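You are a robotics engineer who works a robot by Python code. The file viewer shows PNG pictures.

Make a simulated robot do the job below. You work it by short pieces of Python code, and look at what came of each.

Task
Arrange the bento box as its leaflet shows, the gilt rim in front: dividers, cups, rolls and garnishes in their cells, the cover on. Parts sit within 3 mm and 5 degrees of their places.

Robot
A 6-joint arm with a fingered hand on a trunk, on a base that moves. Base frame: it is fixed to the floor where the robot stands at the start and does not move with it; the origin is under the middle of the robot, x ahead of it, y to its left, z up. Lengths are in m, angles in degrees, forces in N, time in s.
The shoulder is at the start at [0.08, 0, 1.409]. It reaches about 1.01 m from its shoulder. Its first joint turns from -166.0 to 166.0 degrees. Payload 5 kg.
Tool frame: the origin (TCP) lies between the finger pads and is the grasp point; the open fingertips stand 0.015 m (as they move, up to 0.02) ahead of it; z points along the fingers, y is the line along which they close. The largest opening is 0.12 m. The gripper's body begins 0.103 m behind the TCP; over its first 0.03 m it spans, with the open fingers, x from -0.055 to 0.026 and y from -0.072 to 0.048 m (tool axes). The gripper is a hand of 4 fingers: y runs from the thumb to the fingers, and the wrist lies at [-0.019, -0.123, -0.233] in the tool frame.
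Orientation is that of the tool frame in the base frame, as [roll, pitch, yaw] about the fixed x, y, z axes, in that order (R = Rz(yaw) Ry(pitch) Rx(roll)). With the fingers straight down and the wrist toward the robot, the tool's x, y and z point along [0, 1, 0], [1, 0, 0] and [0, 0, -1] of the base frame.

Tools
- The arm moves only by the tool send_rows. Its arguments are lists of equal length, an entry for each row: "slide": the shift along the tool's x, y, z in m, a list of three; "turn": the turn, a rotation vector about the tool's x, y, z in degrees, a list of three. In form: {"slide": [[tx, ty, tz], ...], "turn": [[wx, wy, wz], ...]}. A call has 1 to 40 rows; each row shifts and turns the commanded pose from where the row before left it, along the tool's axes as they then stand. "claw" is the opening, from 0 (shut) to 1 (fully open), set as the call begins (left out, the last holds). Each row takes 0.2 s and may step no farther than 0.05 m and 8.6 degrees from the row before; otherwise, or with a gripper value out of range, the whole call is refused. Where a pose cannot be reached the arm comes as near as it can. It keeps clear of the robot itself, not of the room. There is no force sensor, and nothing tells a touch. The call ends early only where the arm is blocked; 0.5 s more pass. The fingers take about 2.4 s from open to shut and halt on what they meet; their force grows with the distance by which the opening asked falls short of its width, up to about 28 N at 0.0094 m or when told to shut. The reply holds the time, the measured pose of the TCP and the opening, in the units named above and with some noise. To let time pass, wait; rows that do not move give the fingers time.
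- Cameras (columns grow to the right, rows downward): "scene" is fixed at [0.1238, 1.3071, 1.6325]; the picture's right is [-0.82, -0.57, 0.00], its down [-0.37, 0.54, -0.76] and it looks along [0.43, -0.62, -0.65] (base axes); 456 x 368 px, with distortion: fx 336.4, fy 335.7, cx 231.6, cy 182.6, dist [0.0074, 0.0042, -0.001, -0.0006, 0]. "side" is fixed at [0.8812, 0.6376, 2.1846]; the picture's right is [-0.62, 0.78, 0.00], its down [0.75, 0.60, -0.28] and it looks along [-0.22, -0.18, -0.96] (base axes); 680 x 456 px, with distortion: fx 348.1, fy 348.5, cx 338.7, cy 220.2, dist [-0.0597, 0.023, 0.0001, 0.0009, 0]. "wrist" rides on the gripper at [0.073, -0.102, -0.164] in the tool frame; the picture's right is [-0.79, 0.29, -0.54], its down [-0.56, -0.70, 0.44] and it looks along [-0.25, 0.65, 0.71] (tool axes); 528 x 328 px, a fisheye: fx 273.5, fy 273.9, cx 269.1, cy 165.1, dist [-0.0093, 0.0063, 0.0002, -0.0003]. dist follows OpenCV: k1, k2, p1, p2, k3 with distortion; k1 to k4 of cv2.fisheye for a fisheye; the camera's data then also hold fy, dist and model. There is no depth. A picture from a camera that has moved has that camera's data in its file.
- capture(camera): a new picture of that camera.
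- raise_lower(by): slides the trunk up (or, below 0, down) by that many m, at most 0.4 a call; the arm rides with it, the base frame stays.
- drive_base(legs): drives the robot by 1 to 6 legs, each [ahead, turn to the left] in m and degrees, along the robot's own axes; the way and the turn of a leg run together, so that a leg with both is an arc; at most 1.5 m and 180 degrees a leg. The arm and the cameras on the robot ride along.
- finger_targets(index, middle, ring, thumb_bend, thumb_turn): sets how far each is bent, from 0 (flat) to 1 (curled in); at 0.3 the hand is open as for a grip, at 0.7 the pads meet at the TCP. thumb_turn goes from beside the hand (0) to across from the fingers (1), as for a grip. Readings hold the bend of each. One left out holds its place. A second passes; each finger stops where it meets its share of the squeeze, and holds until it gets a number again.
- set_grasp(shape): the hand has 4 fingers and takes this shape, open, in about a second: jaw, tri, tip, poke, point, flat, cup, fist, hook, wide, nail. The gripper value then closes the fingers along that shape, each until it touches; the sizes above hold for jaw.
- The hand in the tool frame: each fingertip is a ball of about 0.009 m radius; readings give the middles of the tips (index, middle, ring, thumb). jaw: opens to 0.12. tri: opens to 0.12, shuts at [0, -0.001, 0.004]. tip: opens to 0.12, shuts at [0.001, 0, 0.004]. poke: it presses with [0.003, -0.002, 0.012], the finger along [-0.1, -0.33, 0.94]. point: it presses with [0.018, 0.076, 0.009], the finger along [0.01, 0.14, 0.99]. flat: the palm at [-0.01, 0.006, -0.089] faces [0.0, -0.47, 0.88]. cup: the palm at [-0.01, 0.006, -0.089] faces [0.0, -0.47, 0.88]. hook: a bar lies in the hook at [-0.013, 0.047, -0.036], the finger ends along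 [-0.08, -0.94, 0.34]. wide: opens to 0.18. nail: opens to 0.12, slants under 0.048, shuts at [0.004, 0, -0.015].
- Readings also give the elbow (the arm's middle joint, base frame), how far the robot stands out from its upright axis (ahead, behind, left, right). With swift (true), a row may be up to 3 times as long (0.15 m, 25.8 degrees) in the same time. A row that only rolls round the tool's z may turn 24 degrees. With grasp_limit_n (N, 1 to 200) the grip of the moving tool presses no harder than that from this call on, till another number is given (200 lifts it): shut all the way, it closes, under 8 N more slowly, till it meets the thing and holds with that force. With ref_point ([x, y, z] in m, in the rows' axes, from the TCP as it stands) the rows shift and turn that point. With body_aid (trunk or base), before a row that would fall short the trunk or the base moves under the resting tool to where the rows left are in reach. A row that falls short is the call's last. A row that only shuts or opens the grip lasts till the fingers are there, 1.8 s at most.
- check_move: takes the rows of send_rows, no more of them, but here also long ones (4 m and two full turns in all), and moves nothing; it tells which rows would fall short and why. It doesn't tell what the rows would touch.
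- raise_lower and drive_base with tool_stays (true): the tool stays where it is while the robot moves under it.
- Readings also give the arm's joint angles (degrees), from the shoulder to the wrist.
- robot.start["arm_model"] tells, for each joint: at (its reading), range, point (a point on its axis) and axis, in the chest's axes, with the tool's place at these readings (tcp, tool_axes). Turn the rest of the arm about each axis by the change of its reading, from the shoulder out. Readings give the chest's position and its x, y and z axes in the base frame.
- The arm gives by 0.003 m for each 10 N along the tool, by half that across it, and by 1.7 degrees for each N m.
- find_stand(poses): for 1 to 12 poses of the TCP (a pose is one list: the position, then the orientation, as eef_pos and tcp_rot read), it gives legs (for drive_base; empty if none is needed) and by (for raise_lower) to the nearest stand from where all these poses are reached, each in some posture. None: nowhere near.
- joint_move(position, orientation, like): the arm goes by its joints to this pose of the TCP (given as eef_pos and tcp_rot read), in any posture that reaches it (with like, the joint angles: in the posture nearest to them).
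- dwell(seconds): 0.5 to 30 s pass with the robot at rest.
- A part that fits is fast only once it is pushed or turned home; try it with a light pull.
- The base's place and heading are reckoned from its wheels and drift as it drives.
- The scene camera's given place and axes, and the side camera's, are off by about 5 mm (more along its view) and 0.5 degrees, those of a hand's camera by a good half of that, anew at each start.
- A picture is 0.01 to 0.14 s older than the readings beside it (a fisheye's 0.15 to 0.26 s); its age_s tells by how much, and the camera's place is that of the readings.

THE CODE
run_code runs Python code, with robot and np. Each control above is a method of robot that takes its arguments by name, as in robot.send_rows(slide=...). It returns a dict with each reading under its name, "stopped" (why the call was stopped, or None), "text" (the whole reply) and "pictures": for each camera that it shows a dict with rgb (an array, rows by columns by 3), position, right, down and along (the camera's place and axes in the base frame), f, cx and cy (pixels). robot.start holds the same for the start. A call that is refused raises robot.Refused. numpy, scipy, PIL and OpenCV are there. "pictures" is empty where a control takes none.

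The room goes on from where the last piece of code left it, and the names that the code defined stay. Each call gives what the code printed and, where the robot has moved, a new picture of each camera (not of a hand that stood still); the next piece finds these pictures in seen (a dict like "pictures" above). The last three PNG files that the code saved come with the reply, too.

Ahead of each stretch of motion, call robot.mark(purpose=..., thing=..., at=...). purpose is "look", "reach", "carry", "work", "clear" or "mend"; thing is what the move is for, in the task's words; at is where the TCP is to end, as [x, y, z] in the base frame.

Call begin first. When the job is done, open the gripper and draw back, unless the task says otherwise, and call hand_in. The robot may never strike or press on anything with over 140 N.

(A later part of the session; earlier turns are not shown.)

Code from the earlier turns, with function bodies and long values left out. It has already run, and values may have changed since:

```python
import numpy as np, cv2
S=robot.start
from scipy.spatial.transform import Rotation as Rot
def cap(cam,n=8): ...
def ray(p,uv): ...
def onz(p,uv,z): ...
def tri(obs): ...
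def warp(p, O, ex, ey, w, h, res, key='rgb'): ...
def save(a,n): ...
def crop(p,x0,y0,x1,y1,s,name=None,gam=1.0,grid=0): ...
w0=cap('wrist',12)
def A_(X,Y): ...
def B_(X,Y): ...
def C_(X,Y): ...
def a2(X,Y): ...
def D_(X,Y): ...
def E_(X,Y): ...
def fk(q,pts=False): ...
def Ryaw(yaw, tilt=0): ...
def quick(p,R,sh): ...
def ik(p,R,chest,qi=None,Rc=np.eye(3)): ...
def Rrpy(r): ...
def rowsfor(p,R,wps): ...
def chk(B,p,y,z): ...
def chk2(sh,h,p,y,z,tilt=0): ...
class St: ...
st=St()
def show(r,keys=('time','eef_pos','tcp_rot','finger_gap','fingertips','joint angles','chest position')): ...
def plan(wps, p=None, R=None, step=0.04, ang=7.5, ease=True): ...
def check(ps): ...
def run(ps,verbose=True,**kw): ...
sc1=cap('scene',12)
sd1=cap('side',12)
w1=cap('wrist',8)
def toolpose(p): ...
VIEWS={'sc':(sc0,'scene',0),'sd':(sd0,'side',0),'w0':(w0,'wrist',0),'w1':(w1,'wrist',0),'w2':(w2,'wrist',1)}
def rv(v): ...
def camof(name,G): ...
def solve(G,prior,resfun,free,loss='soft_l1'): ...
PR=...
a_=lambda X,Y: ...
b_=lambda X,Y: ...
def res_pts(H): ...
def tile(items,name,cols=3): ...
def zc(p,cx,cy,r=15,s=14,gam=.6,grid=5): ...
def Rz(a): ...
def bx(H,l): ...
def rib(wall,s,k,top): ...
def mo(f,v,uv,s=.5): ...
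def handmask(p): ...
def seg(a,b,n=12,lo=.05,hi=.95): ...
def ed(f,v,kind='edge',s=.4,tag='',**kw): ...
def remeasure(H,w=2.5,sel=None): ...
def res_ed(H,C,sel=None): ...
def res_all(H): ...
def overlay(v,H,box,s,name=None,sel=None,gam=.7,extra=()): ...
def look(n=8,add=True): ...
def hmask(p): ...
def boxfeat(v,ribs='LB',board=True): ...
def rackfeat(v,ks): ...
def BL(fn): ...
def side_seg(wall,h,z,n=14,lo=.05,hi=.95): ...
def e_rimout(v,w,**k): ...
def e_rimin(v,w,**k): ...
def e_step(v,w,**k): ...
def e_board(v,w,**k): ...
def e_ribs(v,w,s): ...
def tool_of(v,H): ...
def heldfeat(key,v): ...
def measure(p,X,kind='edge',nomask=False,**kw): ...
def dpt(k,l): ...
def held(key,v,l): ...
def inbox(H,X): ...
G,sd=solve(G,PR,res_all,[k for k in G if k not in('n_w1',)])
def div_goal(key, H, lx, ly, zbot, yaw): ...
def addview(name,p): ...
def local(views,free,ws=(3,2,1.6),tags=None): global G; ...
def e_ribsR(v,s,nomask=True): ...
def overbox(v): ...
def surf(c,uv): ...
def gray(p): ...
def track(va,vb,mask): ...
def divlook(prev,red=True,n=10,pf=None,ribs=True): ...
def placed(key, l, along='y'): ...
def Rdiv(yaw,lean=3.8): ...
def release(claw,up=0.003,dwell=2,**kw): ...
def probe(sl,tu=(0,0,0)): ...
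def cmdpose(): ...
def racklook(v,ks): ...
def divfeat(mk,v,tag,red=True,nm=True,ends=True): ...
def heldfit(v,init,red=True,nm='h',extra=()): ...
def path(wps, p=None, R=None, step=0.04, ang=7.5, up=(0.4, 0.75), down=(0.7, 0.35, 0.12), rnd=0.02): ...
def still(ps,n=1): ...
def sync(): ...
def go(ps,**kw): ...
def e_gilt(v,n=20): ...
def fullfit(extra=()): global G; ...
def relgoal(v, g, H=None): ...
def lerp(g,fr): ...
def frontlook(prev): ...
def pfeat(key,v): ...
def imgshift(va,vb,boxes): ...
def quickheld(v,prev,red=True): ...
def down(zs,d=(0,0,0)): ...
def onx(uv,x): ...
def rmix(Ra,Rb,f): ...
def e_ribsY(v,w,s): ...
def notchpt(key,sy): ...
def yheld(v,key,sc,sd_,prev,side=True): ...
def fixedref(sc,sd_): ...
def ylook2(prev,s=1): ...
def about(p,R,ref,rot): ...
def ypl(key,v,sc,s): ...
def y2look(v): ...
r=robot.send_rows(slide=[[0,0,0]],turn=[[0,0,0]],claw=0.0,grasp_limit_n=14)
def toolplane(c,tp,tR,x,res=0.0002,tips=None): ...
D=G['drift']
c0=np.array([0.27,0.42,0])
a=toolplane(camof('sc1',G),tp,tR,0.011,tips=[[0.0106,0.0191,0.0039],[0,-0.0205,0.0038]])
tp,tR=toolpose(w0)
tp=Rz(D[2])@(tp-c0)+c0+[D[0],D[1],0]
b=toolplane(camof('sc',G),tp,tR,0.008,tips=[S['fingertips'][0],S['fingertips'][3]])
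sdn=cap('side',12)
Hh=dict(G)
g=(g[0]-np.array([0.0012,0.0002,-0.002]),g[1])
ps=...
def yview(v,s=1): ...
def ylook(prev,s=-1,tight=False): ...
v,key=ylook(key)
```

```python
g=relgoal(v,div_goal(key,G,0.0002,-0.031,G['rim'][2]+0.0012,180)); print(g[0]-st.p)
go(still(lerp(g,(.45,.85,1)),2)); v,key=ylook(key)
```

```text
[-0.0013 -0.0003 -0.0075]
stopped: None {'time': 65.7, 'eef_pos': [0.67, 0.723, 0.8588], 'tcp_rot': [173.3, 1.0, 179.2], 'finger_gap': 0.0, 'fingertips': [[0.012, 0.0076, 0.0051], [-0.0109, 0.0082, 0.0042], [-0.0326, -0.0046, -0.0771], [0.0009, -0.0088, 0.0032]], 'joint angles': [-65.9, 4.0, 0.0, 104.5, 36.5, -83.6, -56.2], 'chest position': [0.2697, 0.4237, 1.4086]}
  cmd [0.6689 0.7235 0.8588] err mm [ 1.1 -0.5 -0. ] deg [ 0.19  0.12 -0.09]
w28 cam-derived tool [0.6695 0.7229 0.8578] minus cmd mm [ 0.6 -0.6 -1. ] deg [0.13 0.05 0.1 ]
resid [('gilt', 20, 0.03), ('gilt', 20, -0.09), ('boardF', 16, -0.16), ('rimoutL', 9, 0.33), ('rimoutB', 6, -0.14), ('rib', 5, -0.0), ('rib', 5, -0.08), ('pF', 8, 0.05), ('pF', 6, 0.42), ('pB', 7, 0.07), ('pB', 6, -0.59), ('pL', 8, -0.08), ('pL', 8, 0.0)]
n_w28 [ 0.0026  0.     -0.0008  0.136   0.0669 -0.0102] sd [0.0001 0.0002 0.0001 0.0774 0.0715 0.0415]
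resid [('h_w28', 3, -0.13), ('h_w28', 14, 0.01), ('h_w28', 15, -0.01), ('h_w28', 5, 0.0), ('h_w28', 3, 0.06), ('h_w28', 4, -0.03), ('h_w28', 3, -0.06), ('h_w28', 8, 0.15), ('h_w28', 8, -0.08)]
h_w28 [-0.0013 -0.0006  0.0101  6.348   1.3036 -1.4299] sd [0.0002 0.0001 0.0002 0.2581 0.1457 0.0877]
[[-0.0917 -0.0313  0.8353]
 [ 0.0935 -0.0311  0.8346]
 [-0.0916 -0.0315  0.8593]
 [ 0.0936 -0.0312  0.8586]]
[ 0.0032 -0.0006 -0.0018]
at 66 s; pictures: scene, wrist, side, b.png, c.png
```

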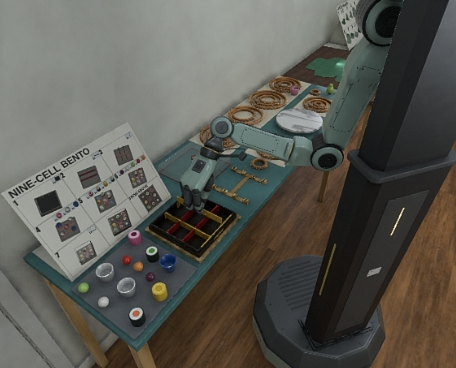

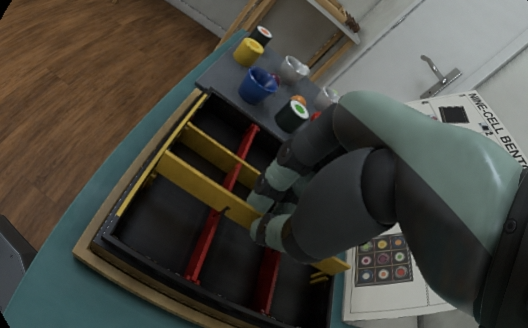

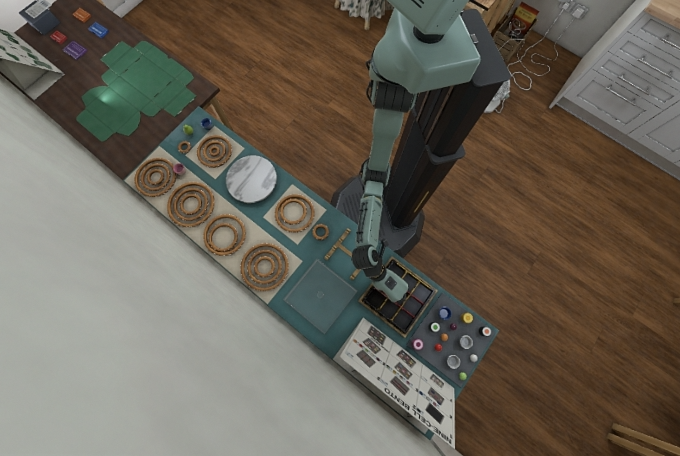

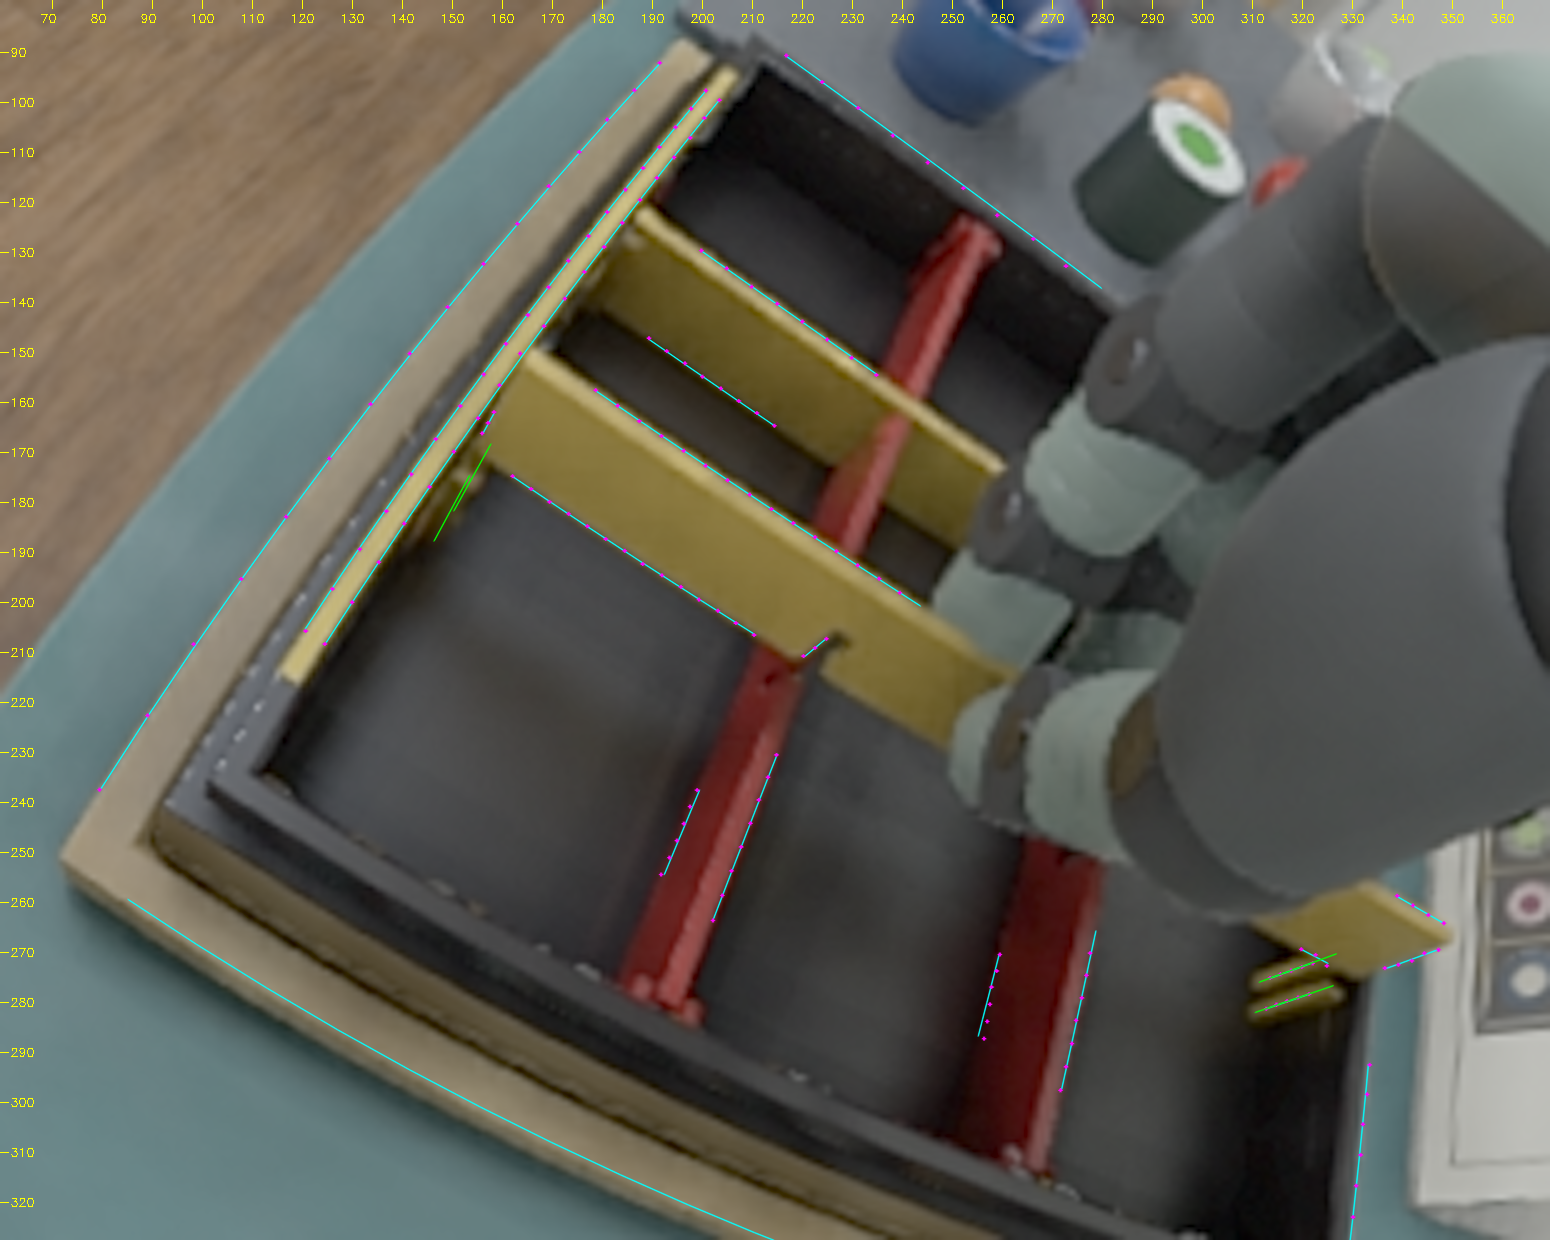

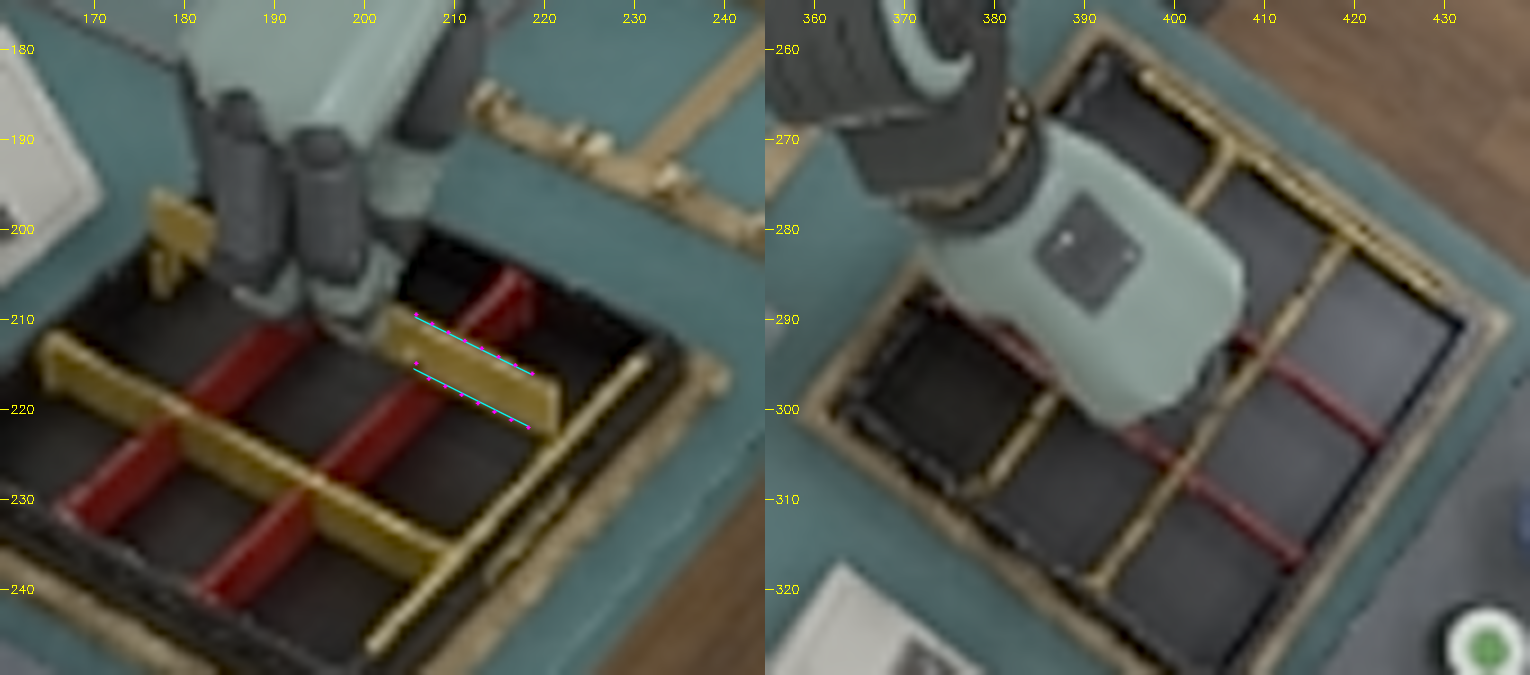

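```python
go(still(down((0.0,0.002,0.005,0.009),(-0.0006,0.0002,0)))); v,key=ylook2(key,-1)
```

```text
stopped: None {'time': 66.8, 'eef_pos': [0.6691, 0.7237, 0.8553], 'tcp_rot': [172.9, 1.3, 179.3], 'finger_gap': 0.0, 'fingertips': [[0.0124, 0.0075, 0.0045], [-0.0109, 0.0082, 0.0042], [-0.0326, -0.0046, -0.0771], [0.0009, -0.0088, 0.0032]], 'joint angles': [-66.2, 3.7, 0.0, 104.0, 36.6, -82.6, -56.6], 'chest position': [0.2698, 0.4226, 1.4092]}
  cmd [0.6683 0.7237 0.8498] err mm [ 0.8 -0.   5.5] deg [ 0.59 -0.18  0.02]
w29 cam-derived tool [0.6684 0.7241 0.8517] minus cmd mm [0.1 0.4 1.9] deg [ 0.42 -0.25  0.08]
resid [('gilt', 20, -0.0), ('gilt', 20, -0.11), ('boardF', 16, -0.01), ('rimoutL', 9, 0.35), ('rimoutB', 5, -0.32), ('rib', 5, -0.17), ('rib', 5, -0.15), ('pF', 8, 0.12), ('pF', 6, 0.34), ('pB', 6, 0.05), ('pB', 6, -0.16), ('pL', 8, -0.07), ('pL', 8, -0.08), ('boardR', 3, -0.99)]
n_w29 [ 0.002   0.0004  0.0021  0.1015  0.1265 -0.0296] sd [0.0001 0.0001 0.0001 0.076  0.0716 0.0408]
resid [('h_w29', 12, 0.0), ('h_w29', 14, -0.0), ('h_w29', 3, 0.01), ('h_w29', 4, -0.02), ('h_w29', 8, 0.04)]
h_w29 [-0.0013 -0.0009  0.0087  6.3894  2.4803 -1.8194] sd [0.0005 0.0002 0.0003 0.2916 0.2266 0.1544]
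[[-0.0934 -0.0309  0.8349]
 [ 0.0918 -0.0292  0.8313]
 [-0.093  -0.0311  0.8589]
 [ 0.0922 -0.0295  0.8553]]
[0.0021 0.0007 0.004 ]
at 67 s; pictures: scene, wrist, side, b.png
```

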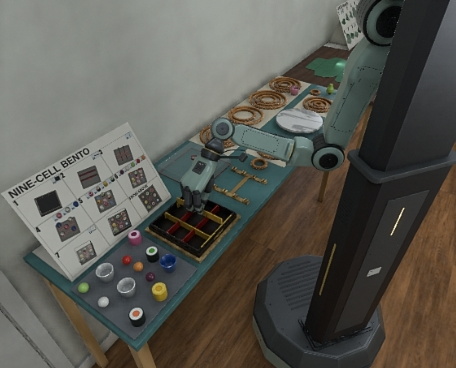

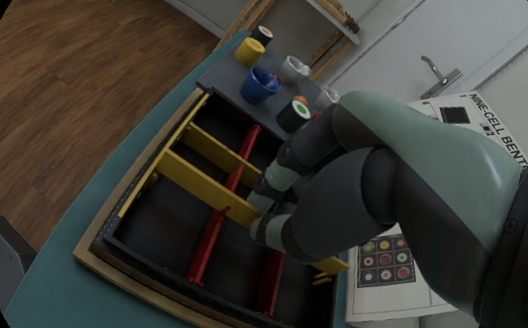

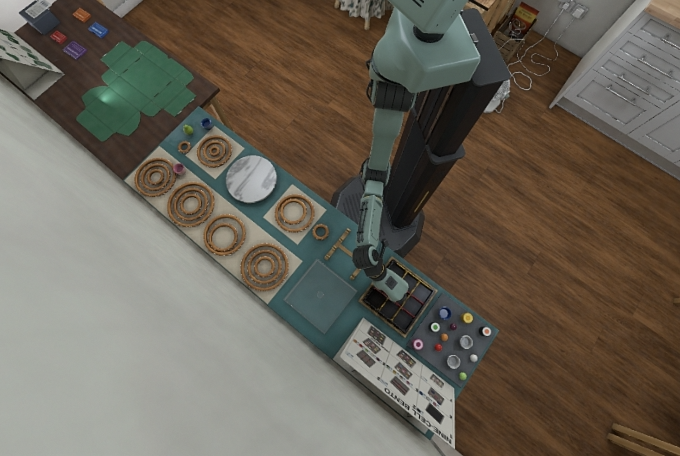

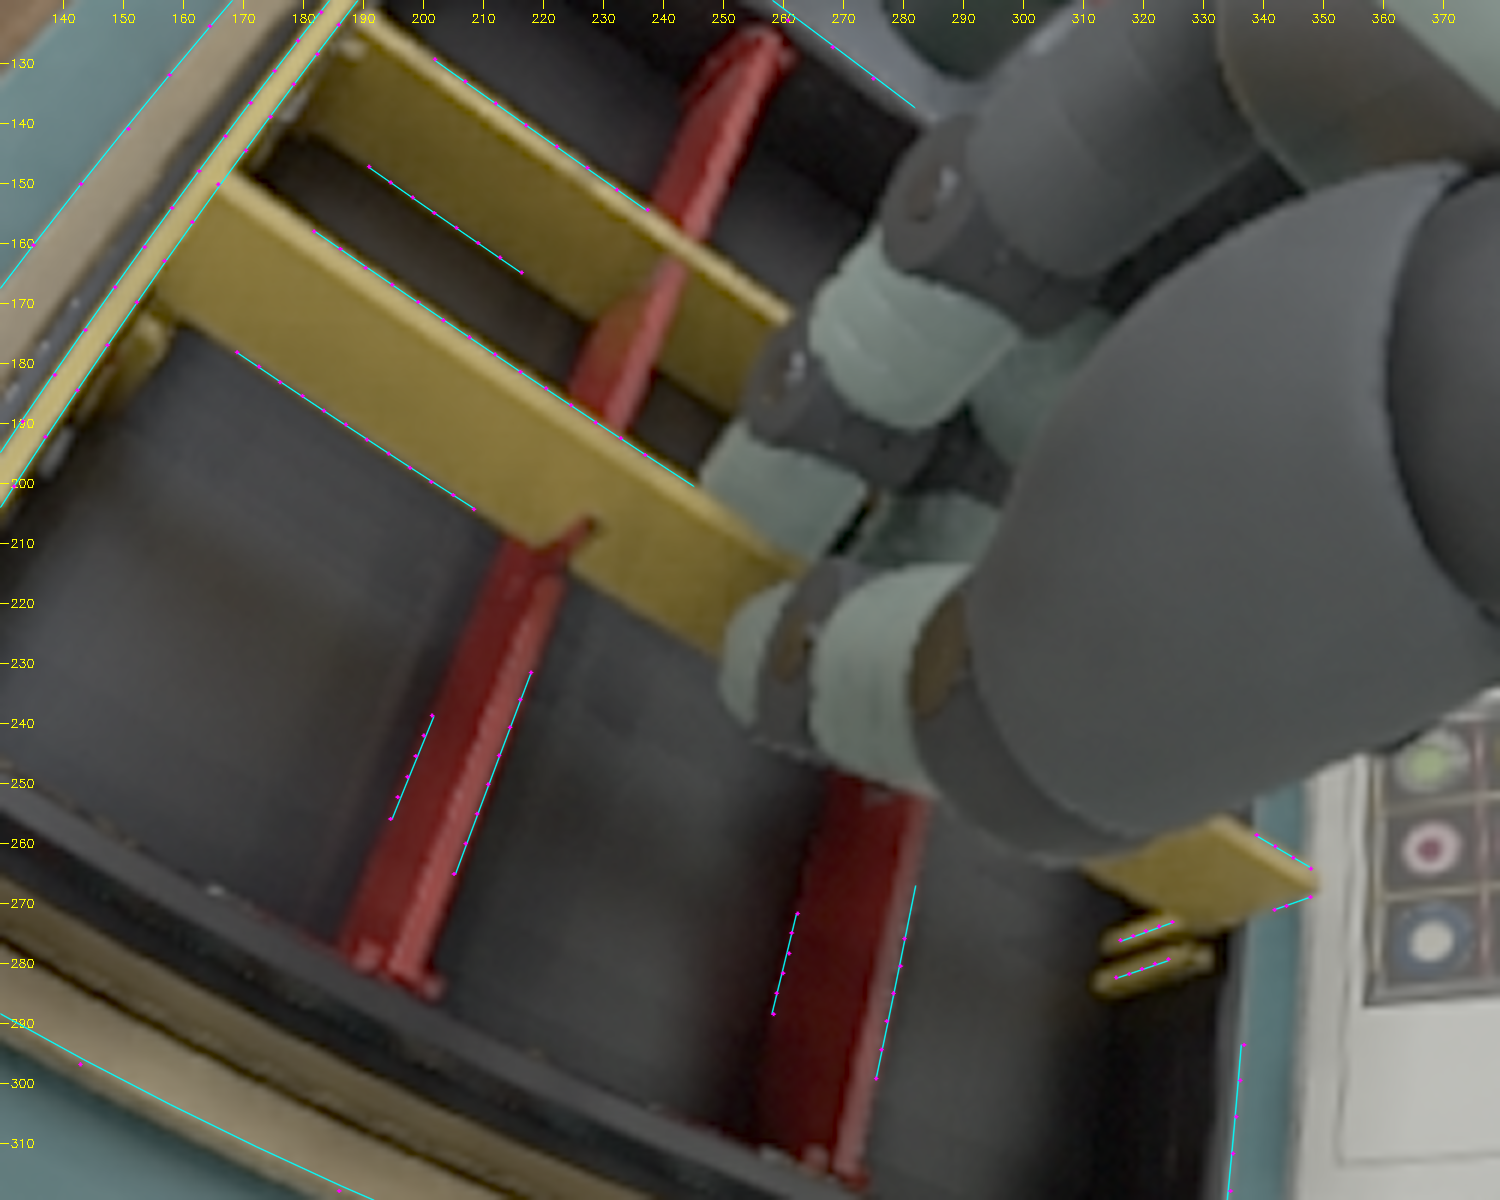

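```python
robot.mark(purpose='mend',thing='second yellow divider',at=[0.671,0.723,0.855])
R2=Rz(-0.3)@st.R
go(still([(st.p+[0.0004,-0.0003,0.004],st.R),(st.p+[0.0012,-0.0007,0.0065],R2)],2)); v,key=ylook2(key,-1)
```

```text
stopped: None {'time': 67.7, 'eef_pos': [0.6694, 0.7238, 0.8559], 'tcp_rot': [173.3, 1.0, 178.9], 'finger_gap': 0.0, 'fingertips': [[0.0124, 0.0075, 0.0045], [-0.0109, 0.0082, 0.0042], [-0.0326, -0.0046, -0.0771], [0.0009, -0.0088, 0.0032]], 'joint angles': [-66.1, 3.6, 0.0, 104.4, 36.3, -82.8, -56.0], 'chest position': [0.2706, 0.4229, 1.4084]}
  cmd [0.6695 0.723  0.8563] err mm [-0.1  0.8 -0.4] deg [ 0.19  0.12 -0.09]
w30 cam-derived tool [0.6685 0.7235 0.8541] minus cmd mm [-1.   0.5 -2.2] deg [ 0.31  0.09 -0.07]
resid [('gilt', 19, 0.03), ('gilt', 20, -0.09), ('boardF', 16, -0.02), ('rimoutL', 9, 0.35), ('rimoutB', 6, -0.07), ('rib', 4, -0.0), ('rib', 5, -0.15), ('pF', 8, 0.05), ('pF', 6, 0.35), ('pB', 6, -0.0), ('pB', 6, -0.22), ('pL', 8, -0.07), ('pL', 8, -0.12), ('boardR', 2, -0.89)]
n_w30 [ 0.0025 -0.0002  0.0002  0.0772  0.0088  0.0138] sd [0.0001 0.0002 0.0001 0.0765 0.0706 0.0407]
resid [('h_w30', 12, -0.0), ('h_w30', 15, 0.0), ('h_w30', 4, -0.02), ('h_w30', 4, 0.04), ('h_w30', 8, -0.01)]
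h_w30 [-0.0012 -0.001   0.0096  5.8852  2.3091 -1.8002] sd [0.0005 0.0002 0.0003 0.2869 0.227  0.151 ]
[[-0.093  -0.0312  0.8346]
 [ 0.0922 -0.031   0.8309]
 [-0.0925 -0.0316  0.8586]
 [ 0.0927 -0.0314  0.8549]]
[ 0.0015  0.0002 -0.002 ]
at 68 s; pictures: scene, wrist, side, b.png
```

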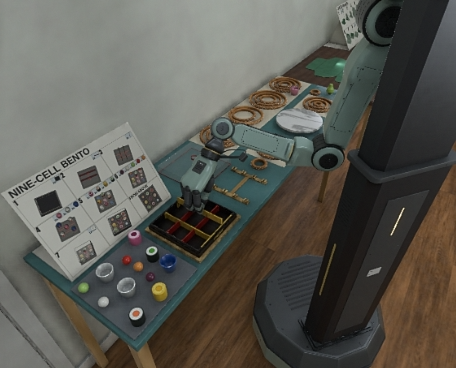

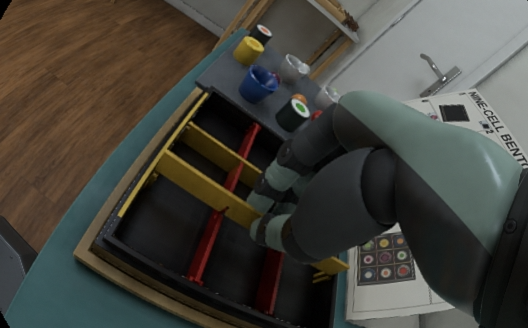

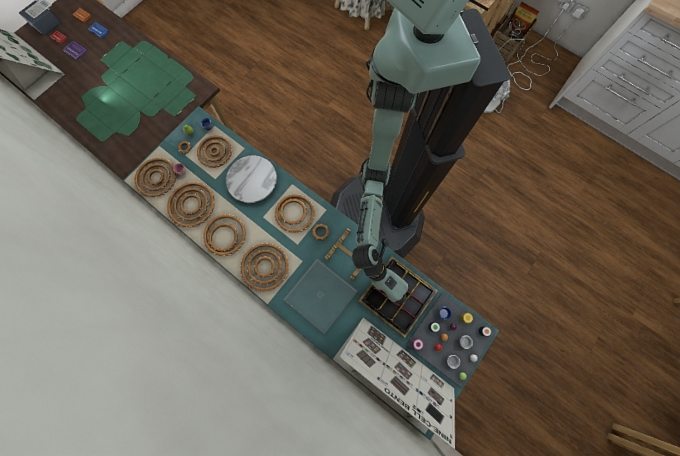

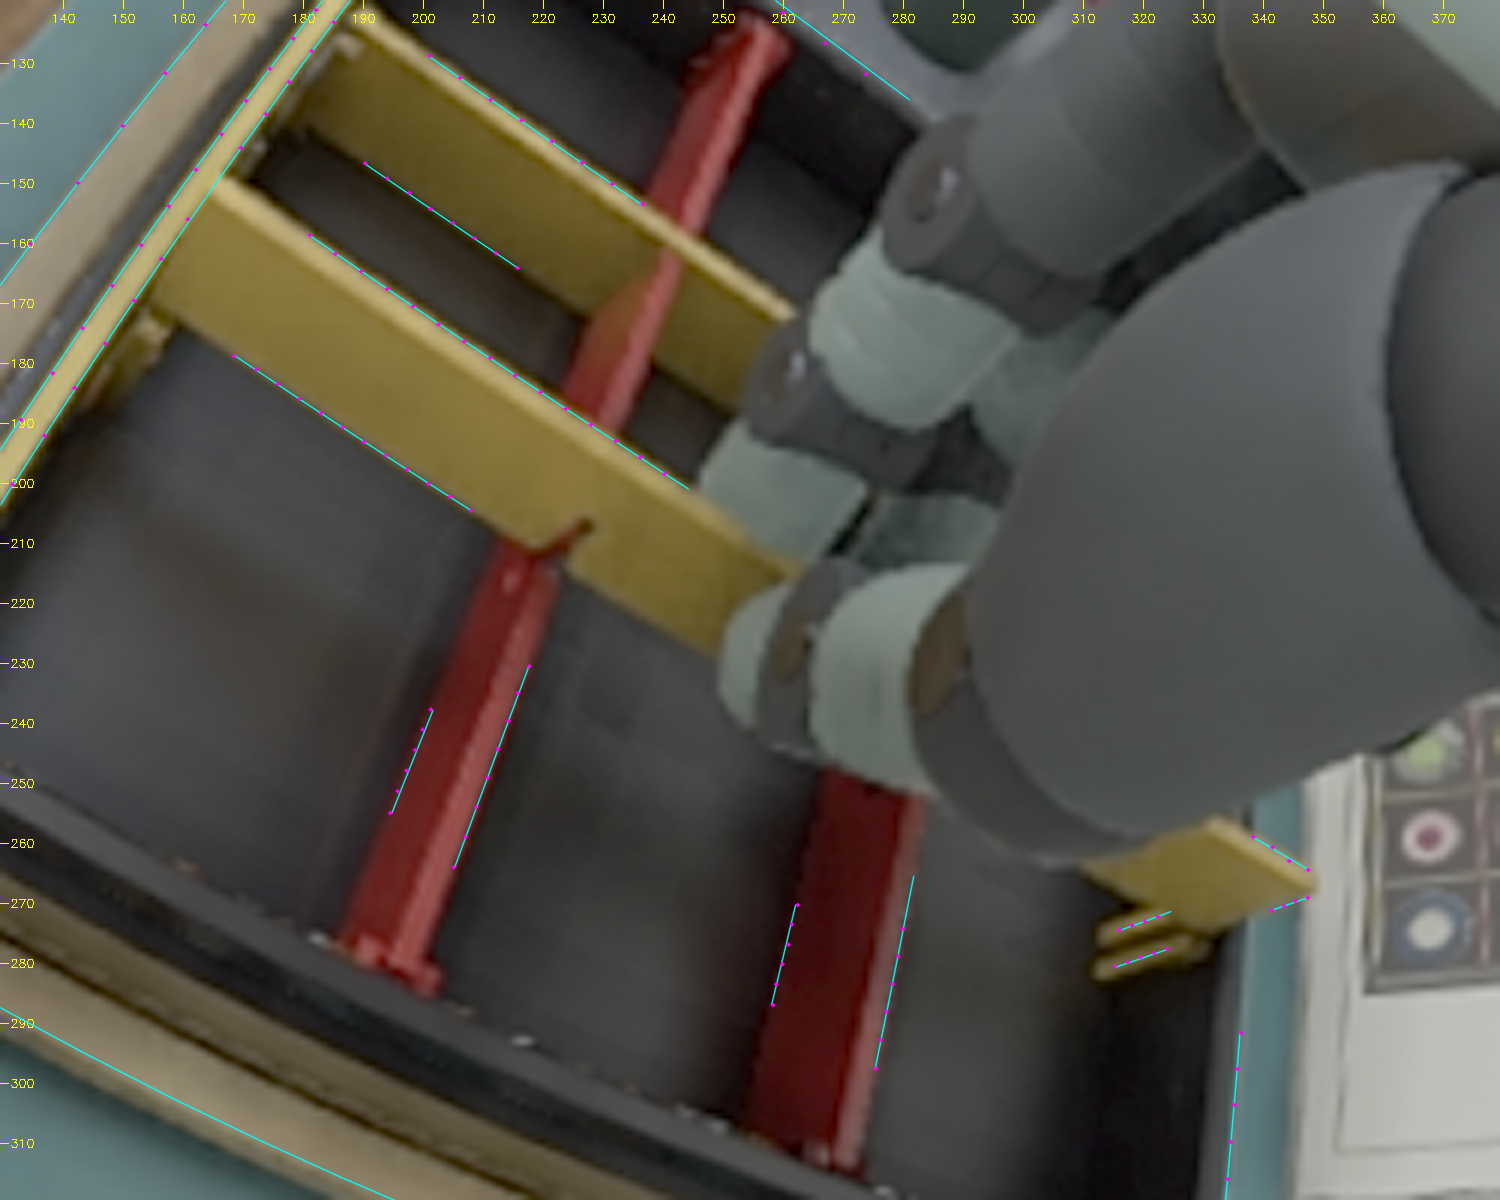

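```python
robot.mark(purpose='carry',thing='second yellow divider',at=[0.671,0.723,0.831])
ps=[(st.p+[0.0013,0,0.0003],st.R)]*2
for f,z in ((.5,0.002),(1,0.005),(1,0.009)):
    p2,R2=about(st.p,st.R,[0,-0.002,0.021],[0,-1.1*f,0]); ps.append((p2+[0.0013,0,-z],R2))
go(still(ps)); v,key=ylook2(key,-1)
```

```text
stopped: None {'time': 69.0, 'eef_pos': [0.6699, 0.7225, 0.8473], 'tcp_rot': [173.5, 2.3, 178.9], 'finger_gap': 0.0, 'fingertips': [[0.0124, 0.0075, 0.0045], [-0.0109, 0.0082, 0.0042], [-0.0326, -0.0046, -0.0771], [0.0009, -0.0088, 0.0032]], 'joint angles': [-66.4, 3.0, 0.0, 103.9, 35.5, -81.2, -57.2], 'chest position': [0.2706, 0.4232, 1.4085]}
  cmd [0.6704 0.723  0.8473] err mm [-0.5 -0.5 -0. ] deg [-0.02 -0.08  0.03]
w31 cam-derived tool [0.6703 0.7226 0.8456] minus cmd mm [-0.1 -0.4 -1.7] deg [-0.04 -0.04  0.14]
resid [('gilt', 20, -0.03), ('gilt', 20, -0.15), ('boardF', 16, -0.25), ('rimoutL', 9, 0.47), ('rimoutB', 6, -0.04), ('rib', 4, -0.41), ('rib', 5, -0.03), ('pF', 8, 0.09), ('pF', 6, 0.39), ('pB', 5, 0.15), ('pB', 6, -0.43), ('pL', 8, -0.13), ('pL', 8, -0.16), ('boardR', 5, -0.75)]
n_w31 [ 0.0014  0.0005  0.0027  0.0591 -0.0454 -0.108 ] sd [0.0001 0.0001 0.0001 0.0748 0.069  0.0406]
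resid [('h_w31', 12, -0.01), ('h_w31', 15, 0.01), ('h_w31', 4, 0.02), ('h_w31', 4, -0.02), ('h_w31', 8, 0.01)]
h_w31 [-0.0013 -0.001   0.0092  5.2973  0.2211 -2.0667] sd [0.0005 0.0002 0.0003 0.2838 0.2341 0.1531]
[[-0.0913 -0.0317  0.8236]
 [ 0.0937 -0.0311  0.8308]
 [-0.0923 -0.0322  0.8476]
 [ 0.0928 -0.0316  0.8547]]
[0.0013 0.     0.001 ]
at 69 s; pictures: scene, wrist, side, b.png
```

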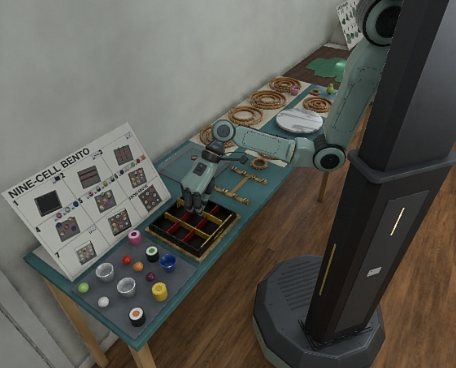

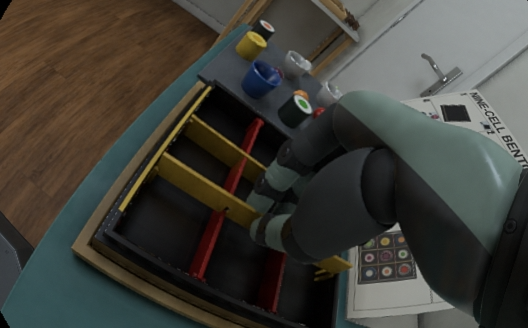

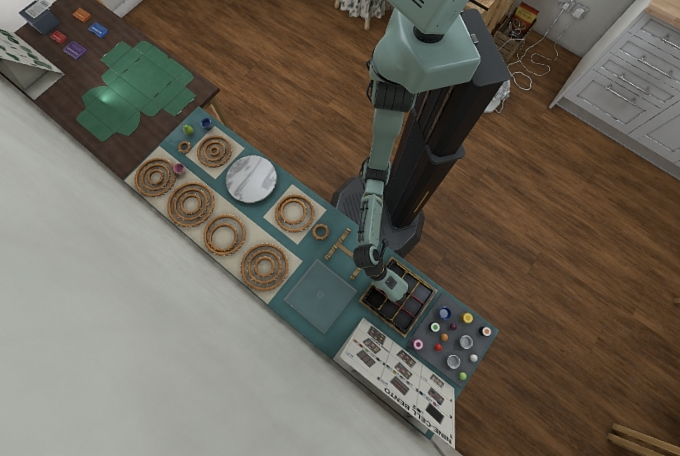

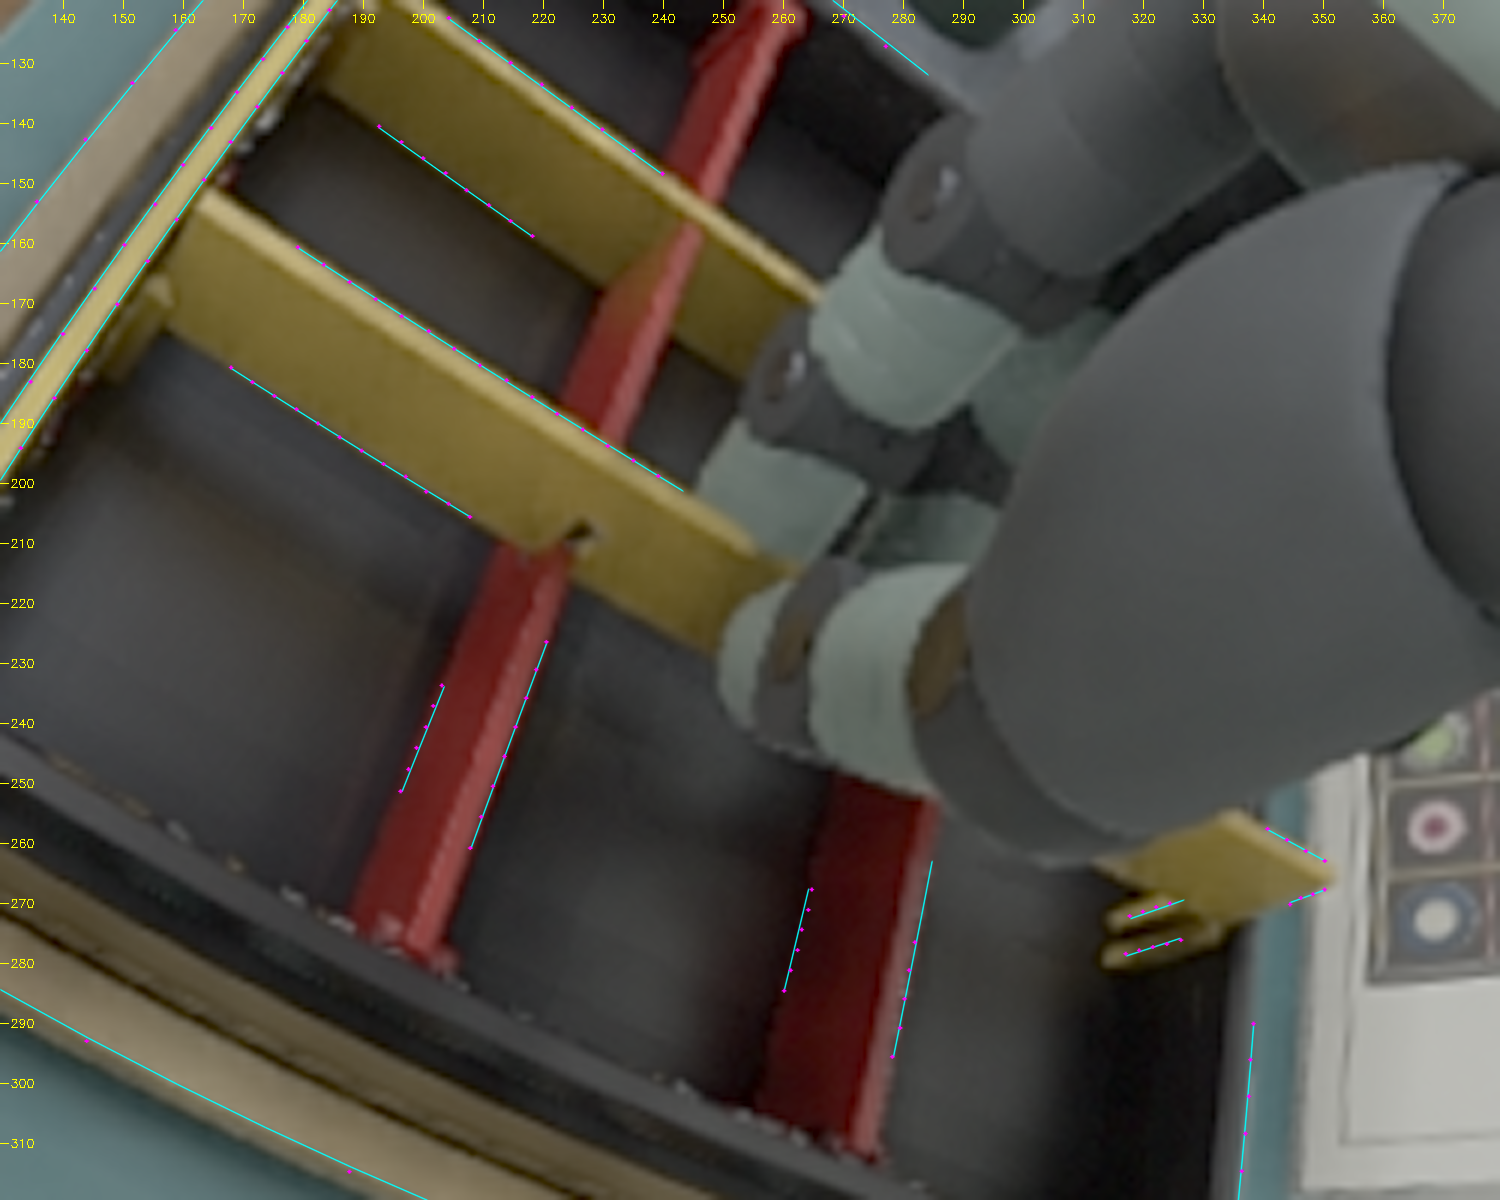

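```python
ps=[]
for f,z in ((.6,0.0005),(1,0.003),(1,0.006)):
    p2,R2=about(st.p,st.R,[0,-0.002,0.015],[0,1.1*f,0]); ps.append((p2+[-0.0006,-0.0002,-z],Rz(-0.2)@R2))
go(still(ps)); v,key=ylook2(key,-1)
```

```text
stopped: None {'time': 70.0, 'eef_pos': [0.6684, 0.7232, 0.8414], 'tcp_rot': [173.4, 1.2, 178.9], 'finger_gap': 0.0, 'fingertips': [[0.0124, 0.0075, 0.0045], [-0.0109, 0.0082, 0.0042], [-0.0326, -0.0046, -0.0771], [0.0009, -0.0088, 0.0032]], 'joint angles': [-66.2, 3.2, 0.0, 102.4, 36.3, -80.9, -57.5], 'chest position': [0.2708, 0.423, 1.4085]}
  cmd [0.67   0.7228 0.8413] err mm [-1.6  0.4  0.1] deg [ 0.09 -0.08  0.11]
w32 cam-derived tool [0.6693 0.7235 0.8388] minus cmd mm [-0.8  0.7 -2.5] deg [ 0.15 -0.02  0.17]
resid [('gilt', 20, -0.01), ('gilt', 20, -0.18), ('boardF', 16, -0.19), ('rimoutL', 9, 0.61), ('rimoutB', 6, -0.14), ('rib', 1, 0.37), ('pF', 8, 0.17), ('pF', 6, 0.4), ('pB', 4, 0.11), ('pB', 1, -0.15), ('pL', 8, -0.32), ('pL', 8, -0.31), ('boardR', 3, -1.79)]
n_w32 [ 0.0017  0.0003  0.0004 -0.0409 -0.1103  0.0404] sd [0.     0.0002 0.0001 0.0775 0.07   0.0456]
resid [('h_w32', 12, -0.0), ('h_w32', 15, 0.0), ('h_w32', 3, 0.0), ('h_w32', 4, -0.01), ('h_w32', 8, 0.01)]
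h_w32 [-0.0013 -0.0011  0.0088  4.6925  1.4777 -2.1034] sd [0.0005 0.0002 0.0003 0.2812 0.2346 0.1525]
[[-0.0927 -0.0312  0.8186]
 [ 0.0925 -0.0299  0.8183]
 [-0.0927 -0.032   0.8425]
 [ 0.0926 -0.0307  0.8423]]
[ 0.001   0.0011 -0.0021]
at 70 s; pictures: scene, wrist, side, b.png
```

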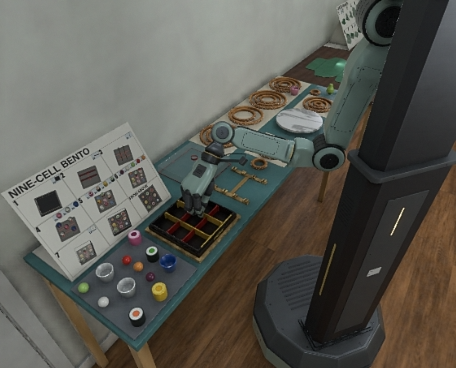

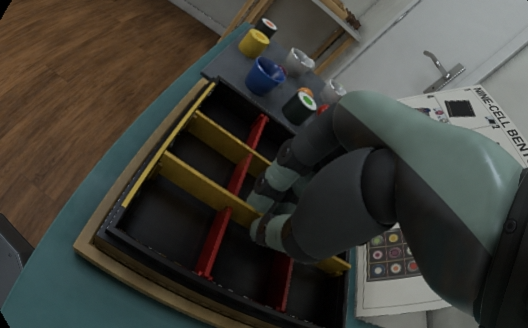

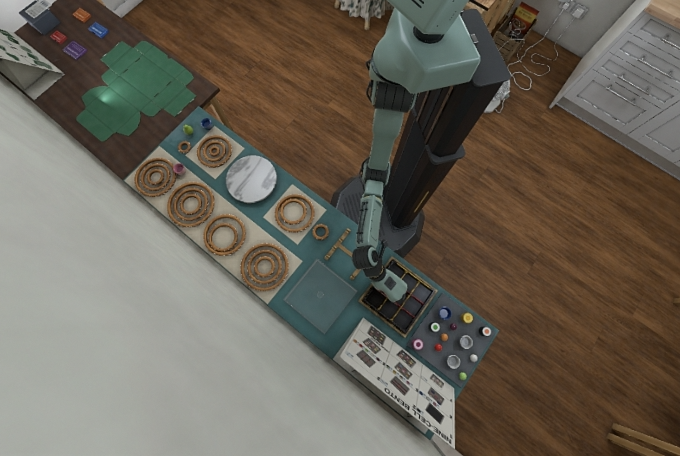

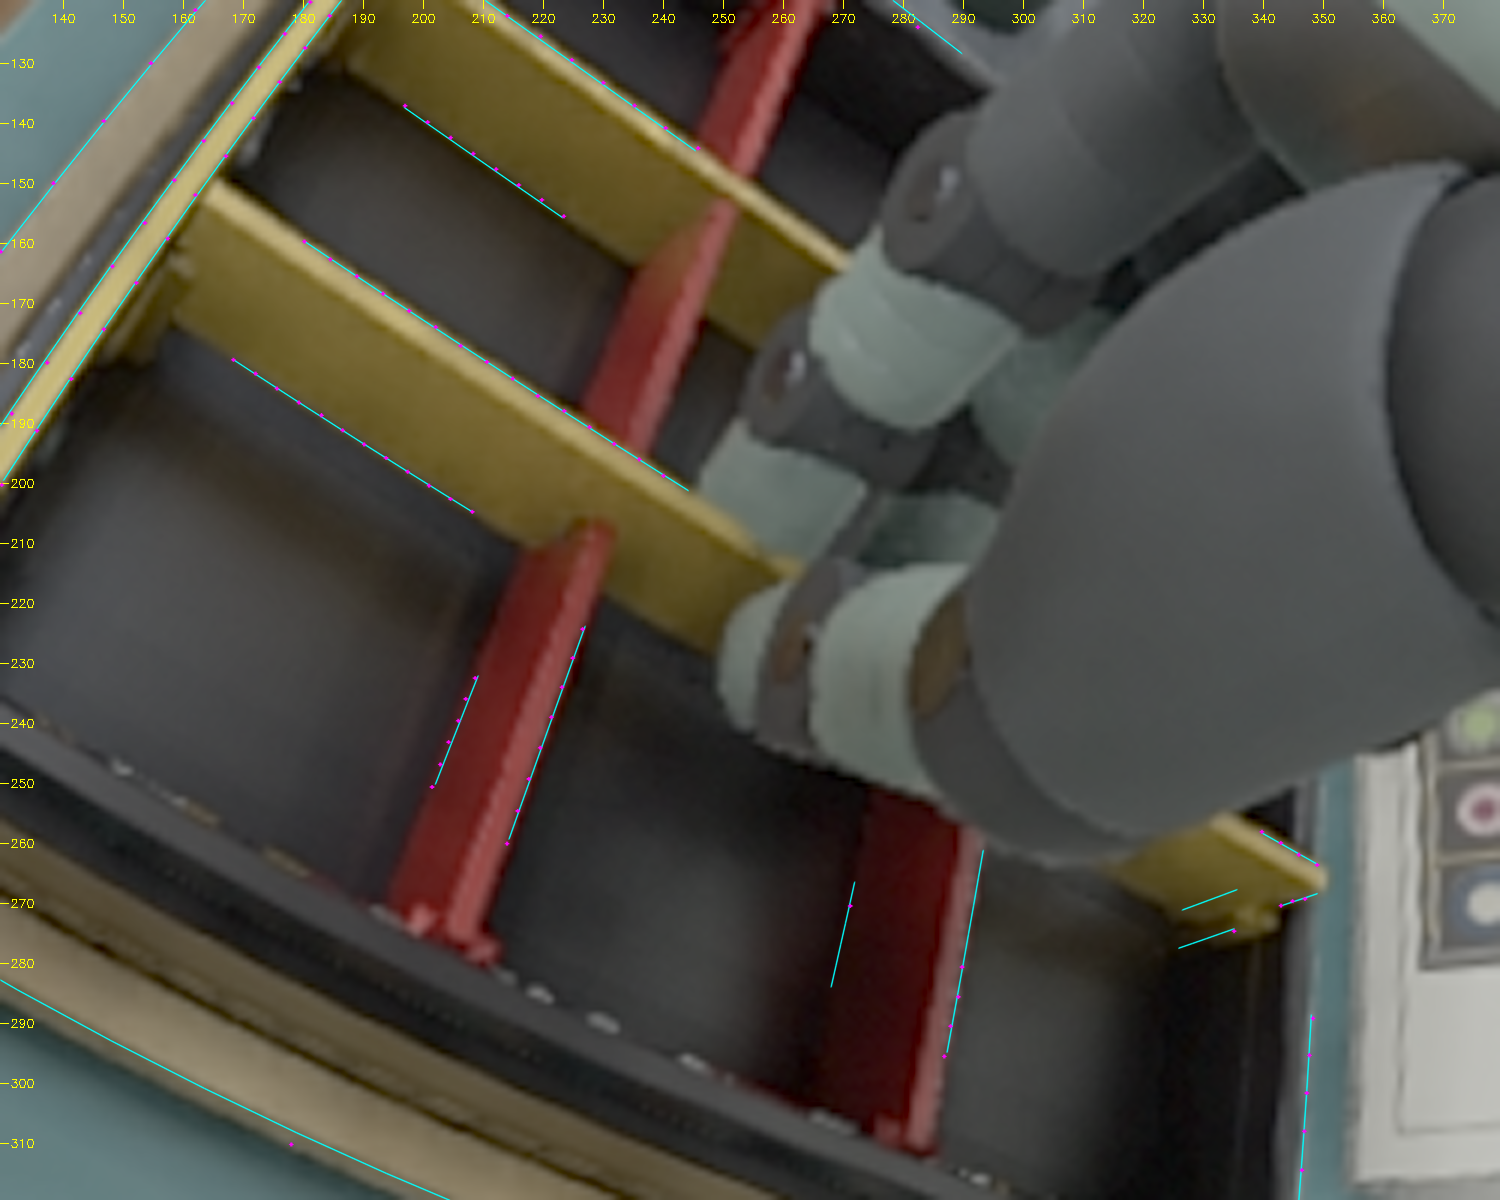

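```python
go(still(down((0.004,0.009,0.0115),(0,0,0)))); v=look(10); sc='sc'+v; VIEWS[sc]=(cap('scene',10),'scene',0); ypl('pR',v,sc,-1)
```

```text
stopped: None {'time': 71.0, 'eef_pos': [0.6701, 0.7229, 0.8324], 'tcp_rot': [173.3, 1.2, 179.0], 'finger_gap': 0.0, 'fingertips': [[0.0124, 0.0075, 0.0045], [-0.0109, 0.0082, 0.0042], [-0.0326, -0.0046, -0.0771], [0.0009, -0.0088, 0.0032]], 'joint angles': [-66.1, 3.2, 0.0, 100.8, 36.7, -79.6, -58.6], 'chest position': [0.2694, 0.4226, 1.4089]}
  cmd [0.67   0.7228 0.8298] err mm [0.1 0.1 2.6] deg [ 0.19 -0.08  0.21]
w33 cam-derived tool [0.6699 0.7229 0.8306] minus cmd mm [-0.1  0.1  0.8] deg [ 0.22 -0.    0.22]
resid [('gilt', 20, -0.01), ('gilt', 20, -0.1), ('boardF', 16, 0.02), ('rimoutL', 7, 0.61), ('rimoutB', 6, -0.14), ('pF', 8, 0.1), ('pF', 6, 0.43), ('pB', 2, 0.05), ('pL', 8, -0.29), ('pL', 8, -0.21), ('boardR', 6, -0.6)]
n_w33 [ 0.0012  0.0017 -0.0002 -0.0433 -0.02    0.0287] sd [0.     0.0002 0.0001 0.0738 0.0677 0.0459]
resid [('pR', 12, -0.0), ('pR', 14, 0.0), ('pR', 4, -0.01)]
pR [-0.031   0.      0.8347  0.8344 -0.6551] sd [0.0005 0.0004 0.0007 0.0007 0.3322]
[0.0011 0.0018 0.0006]
at 71 s; pictures: scene, wrist, side, b.png
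```

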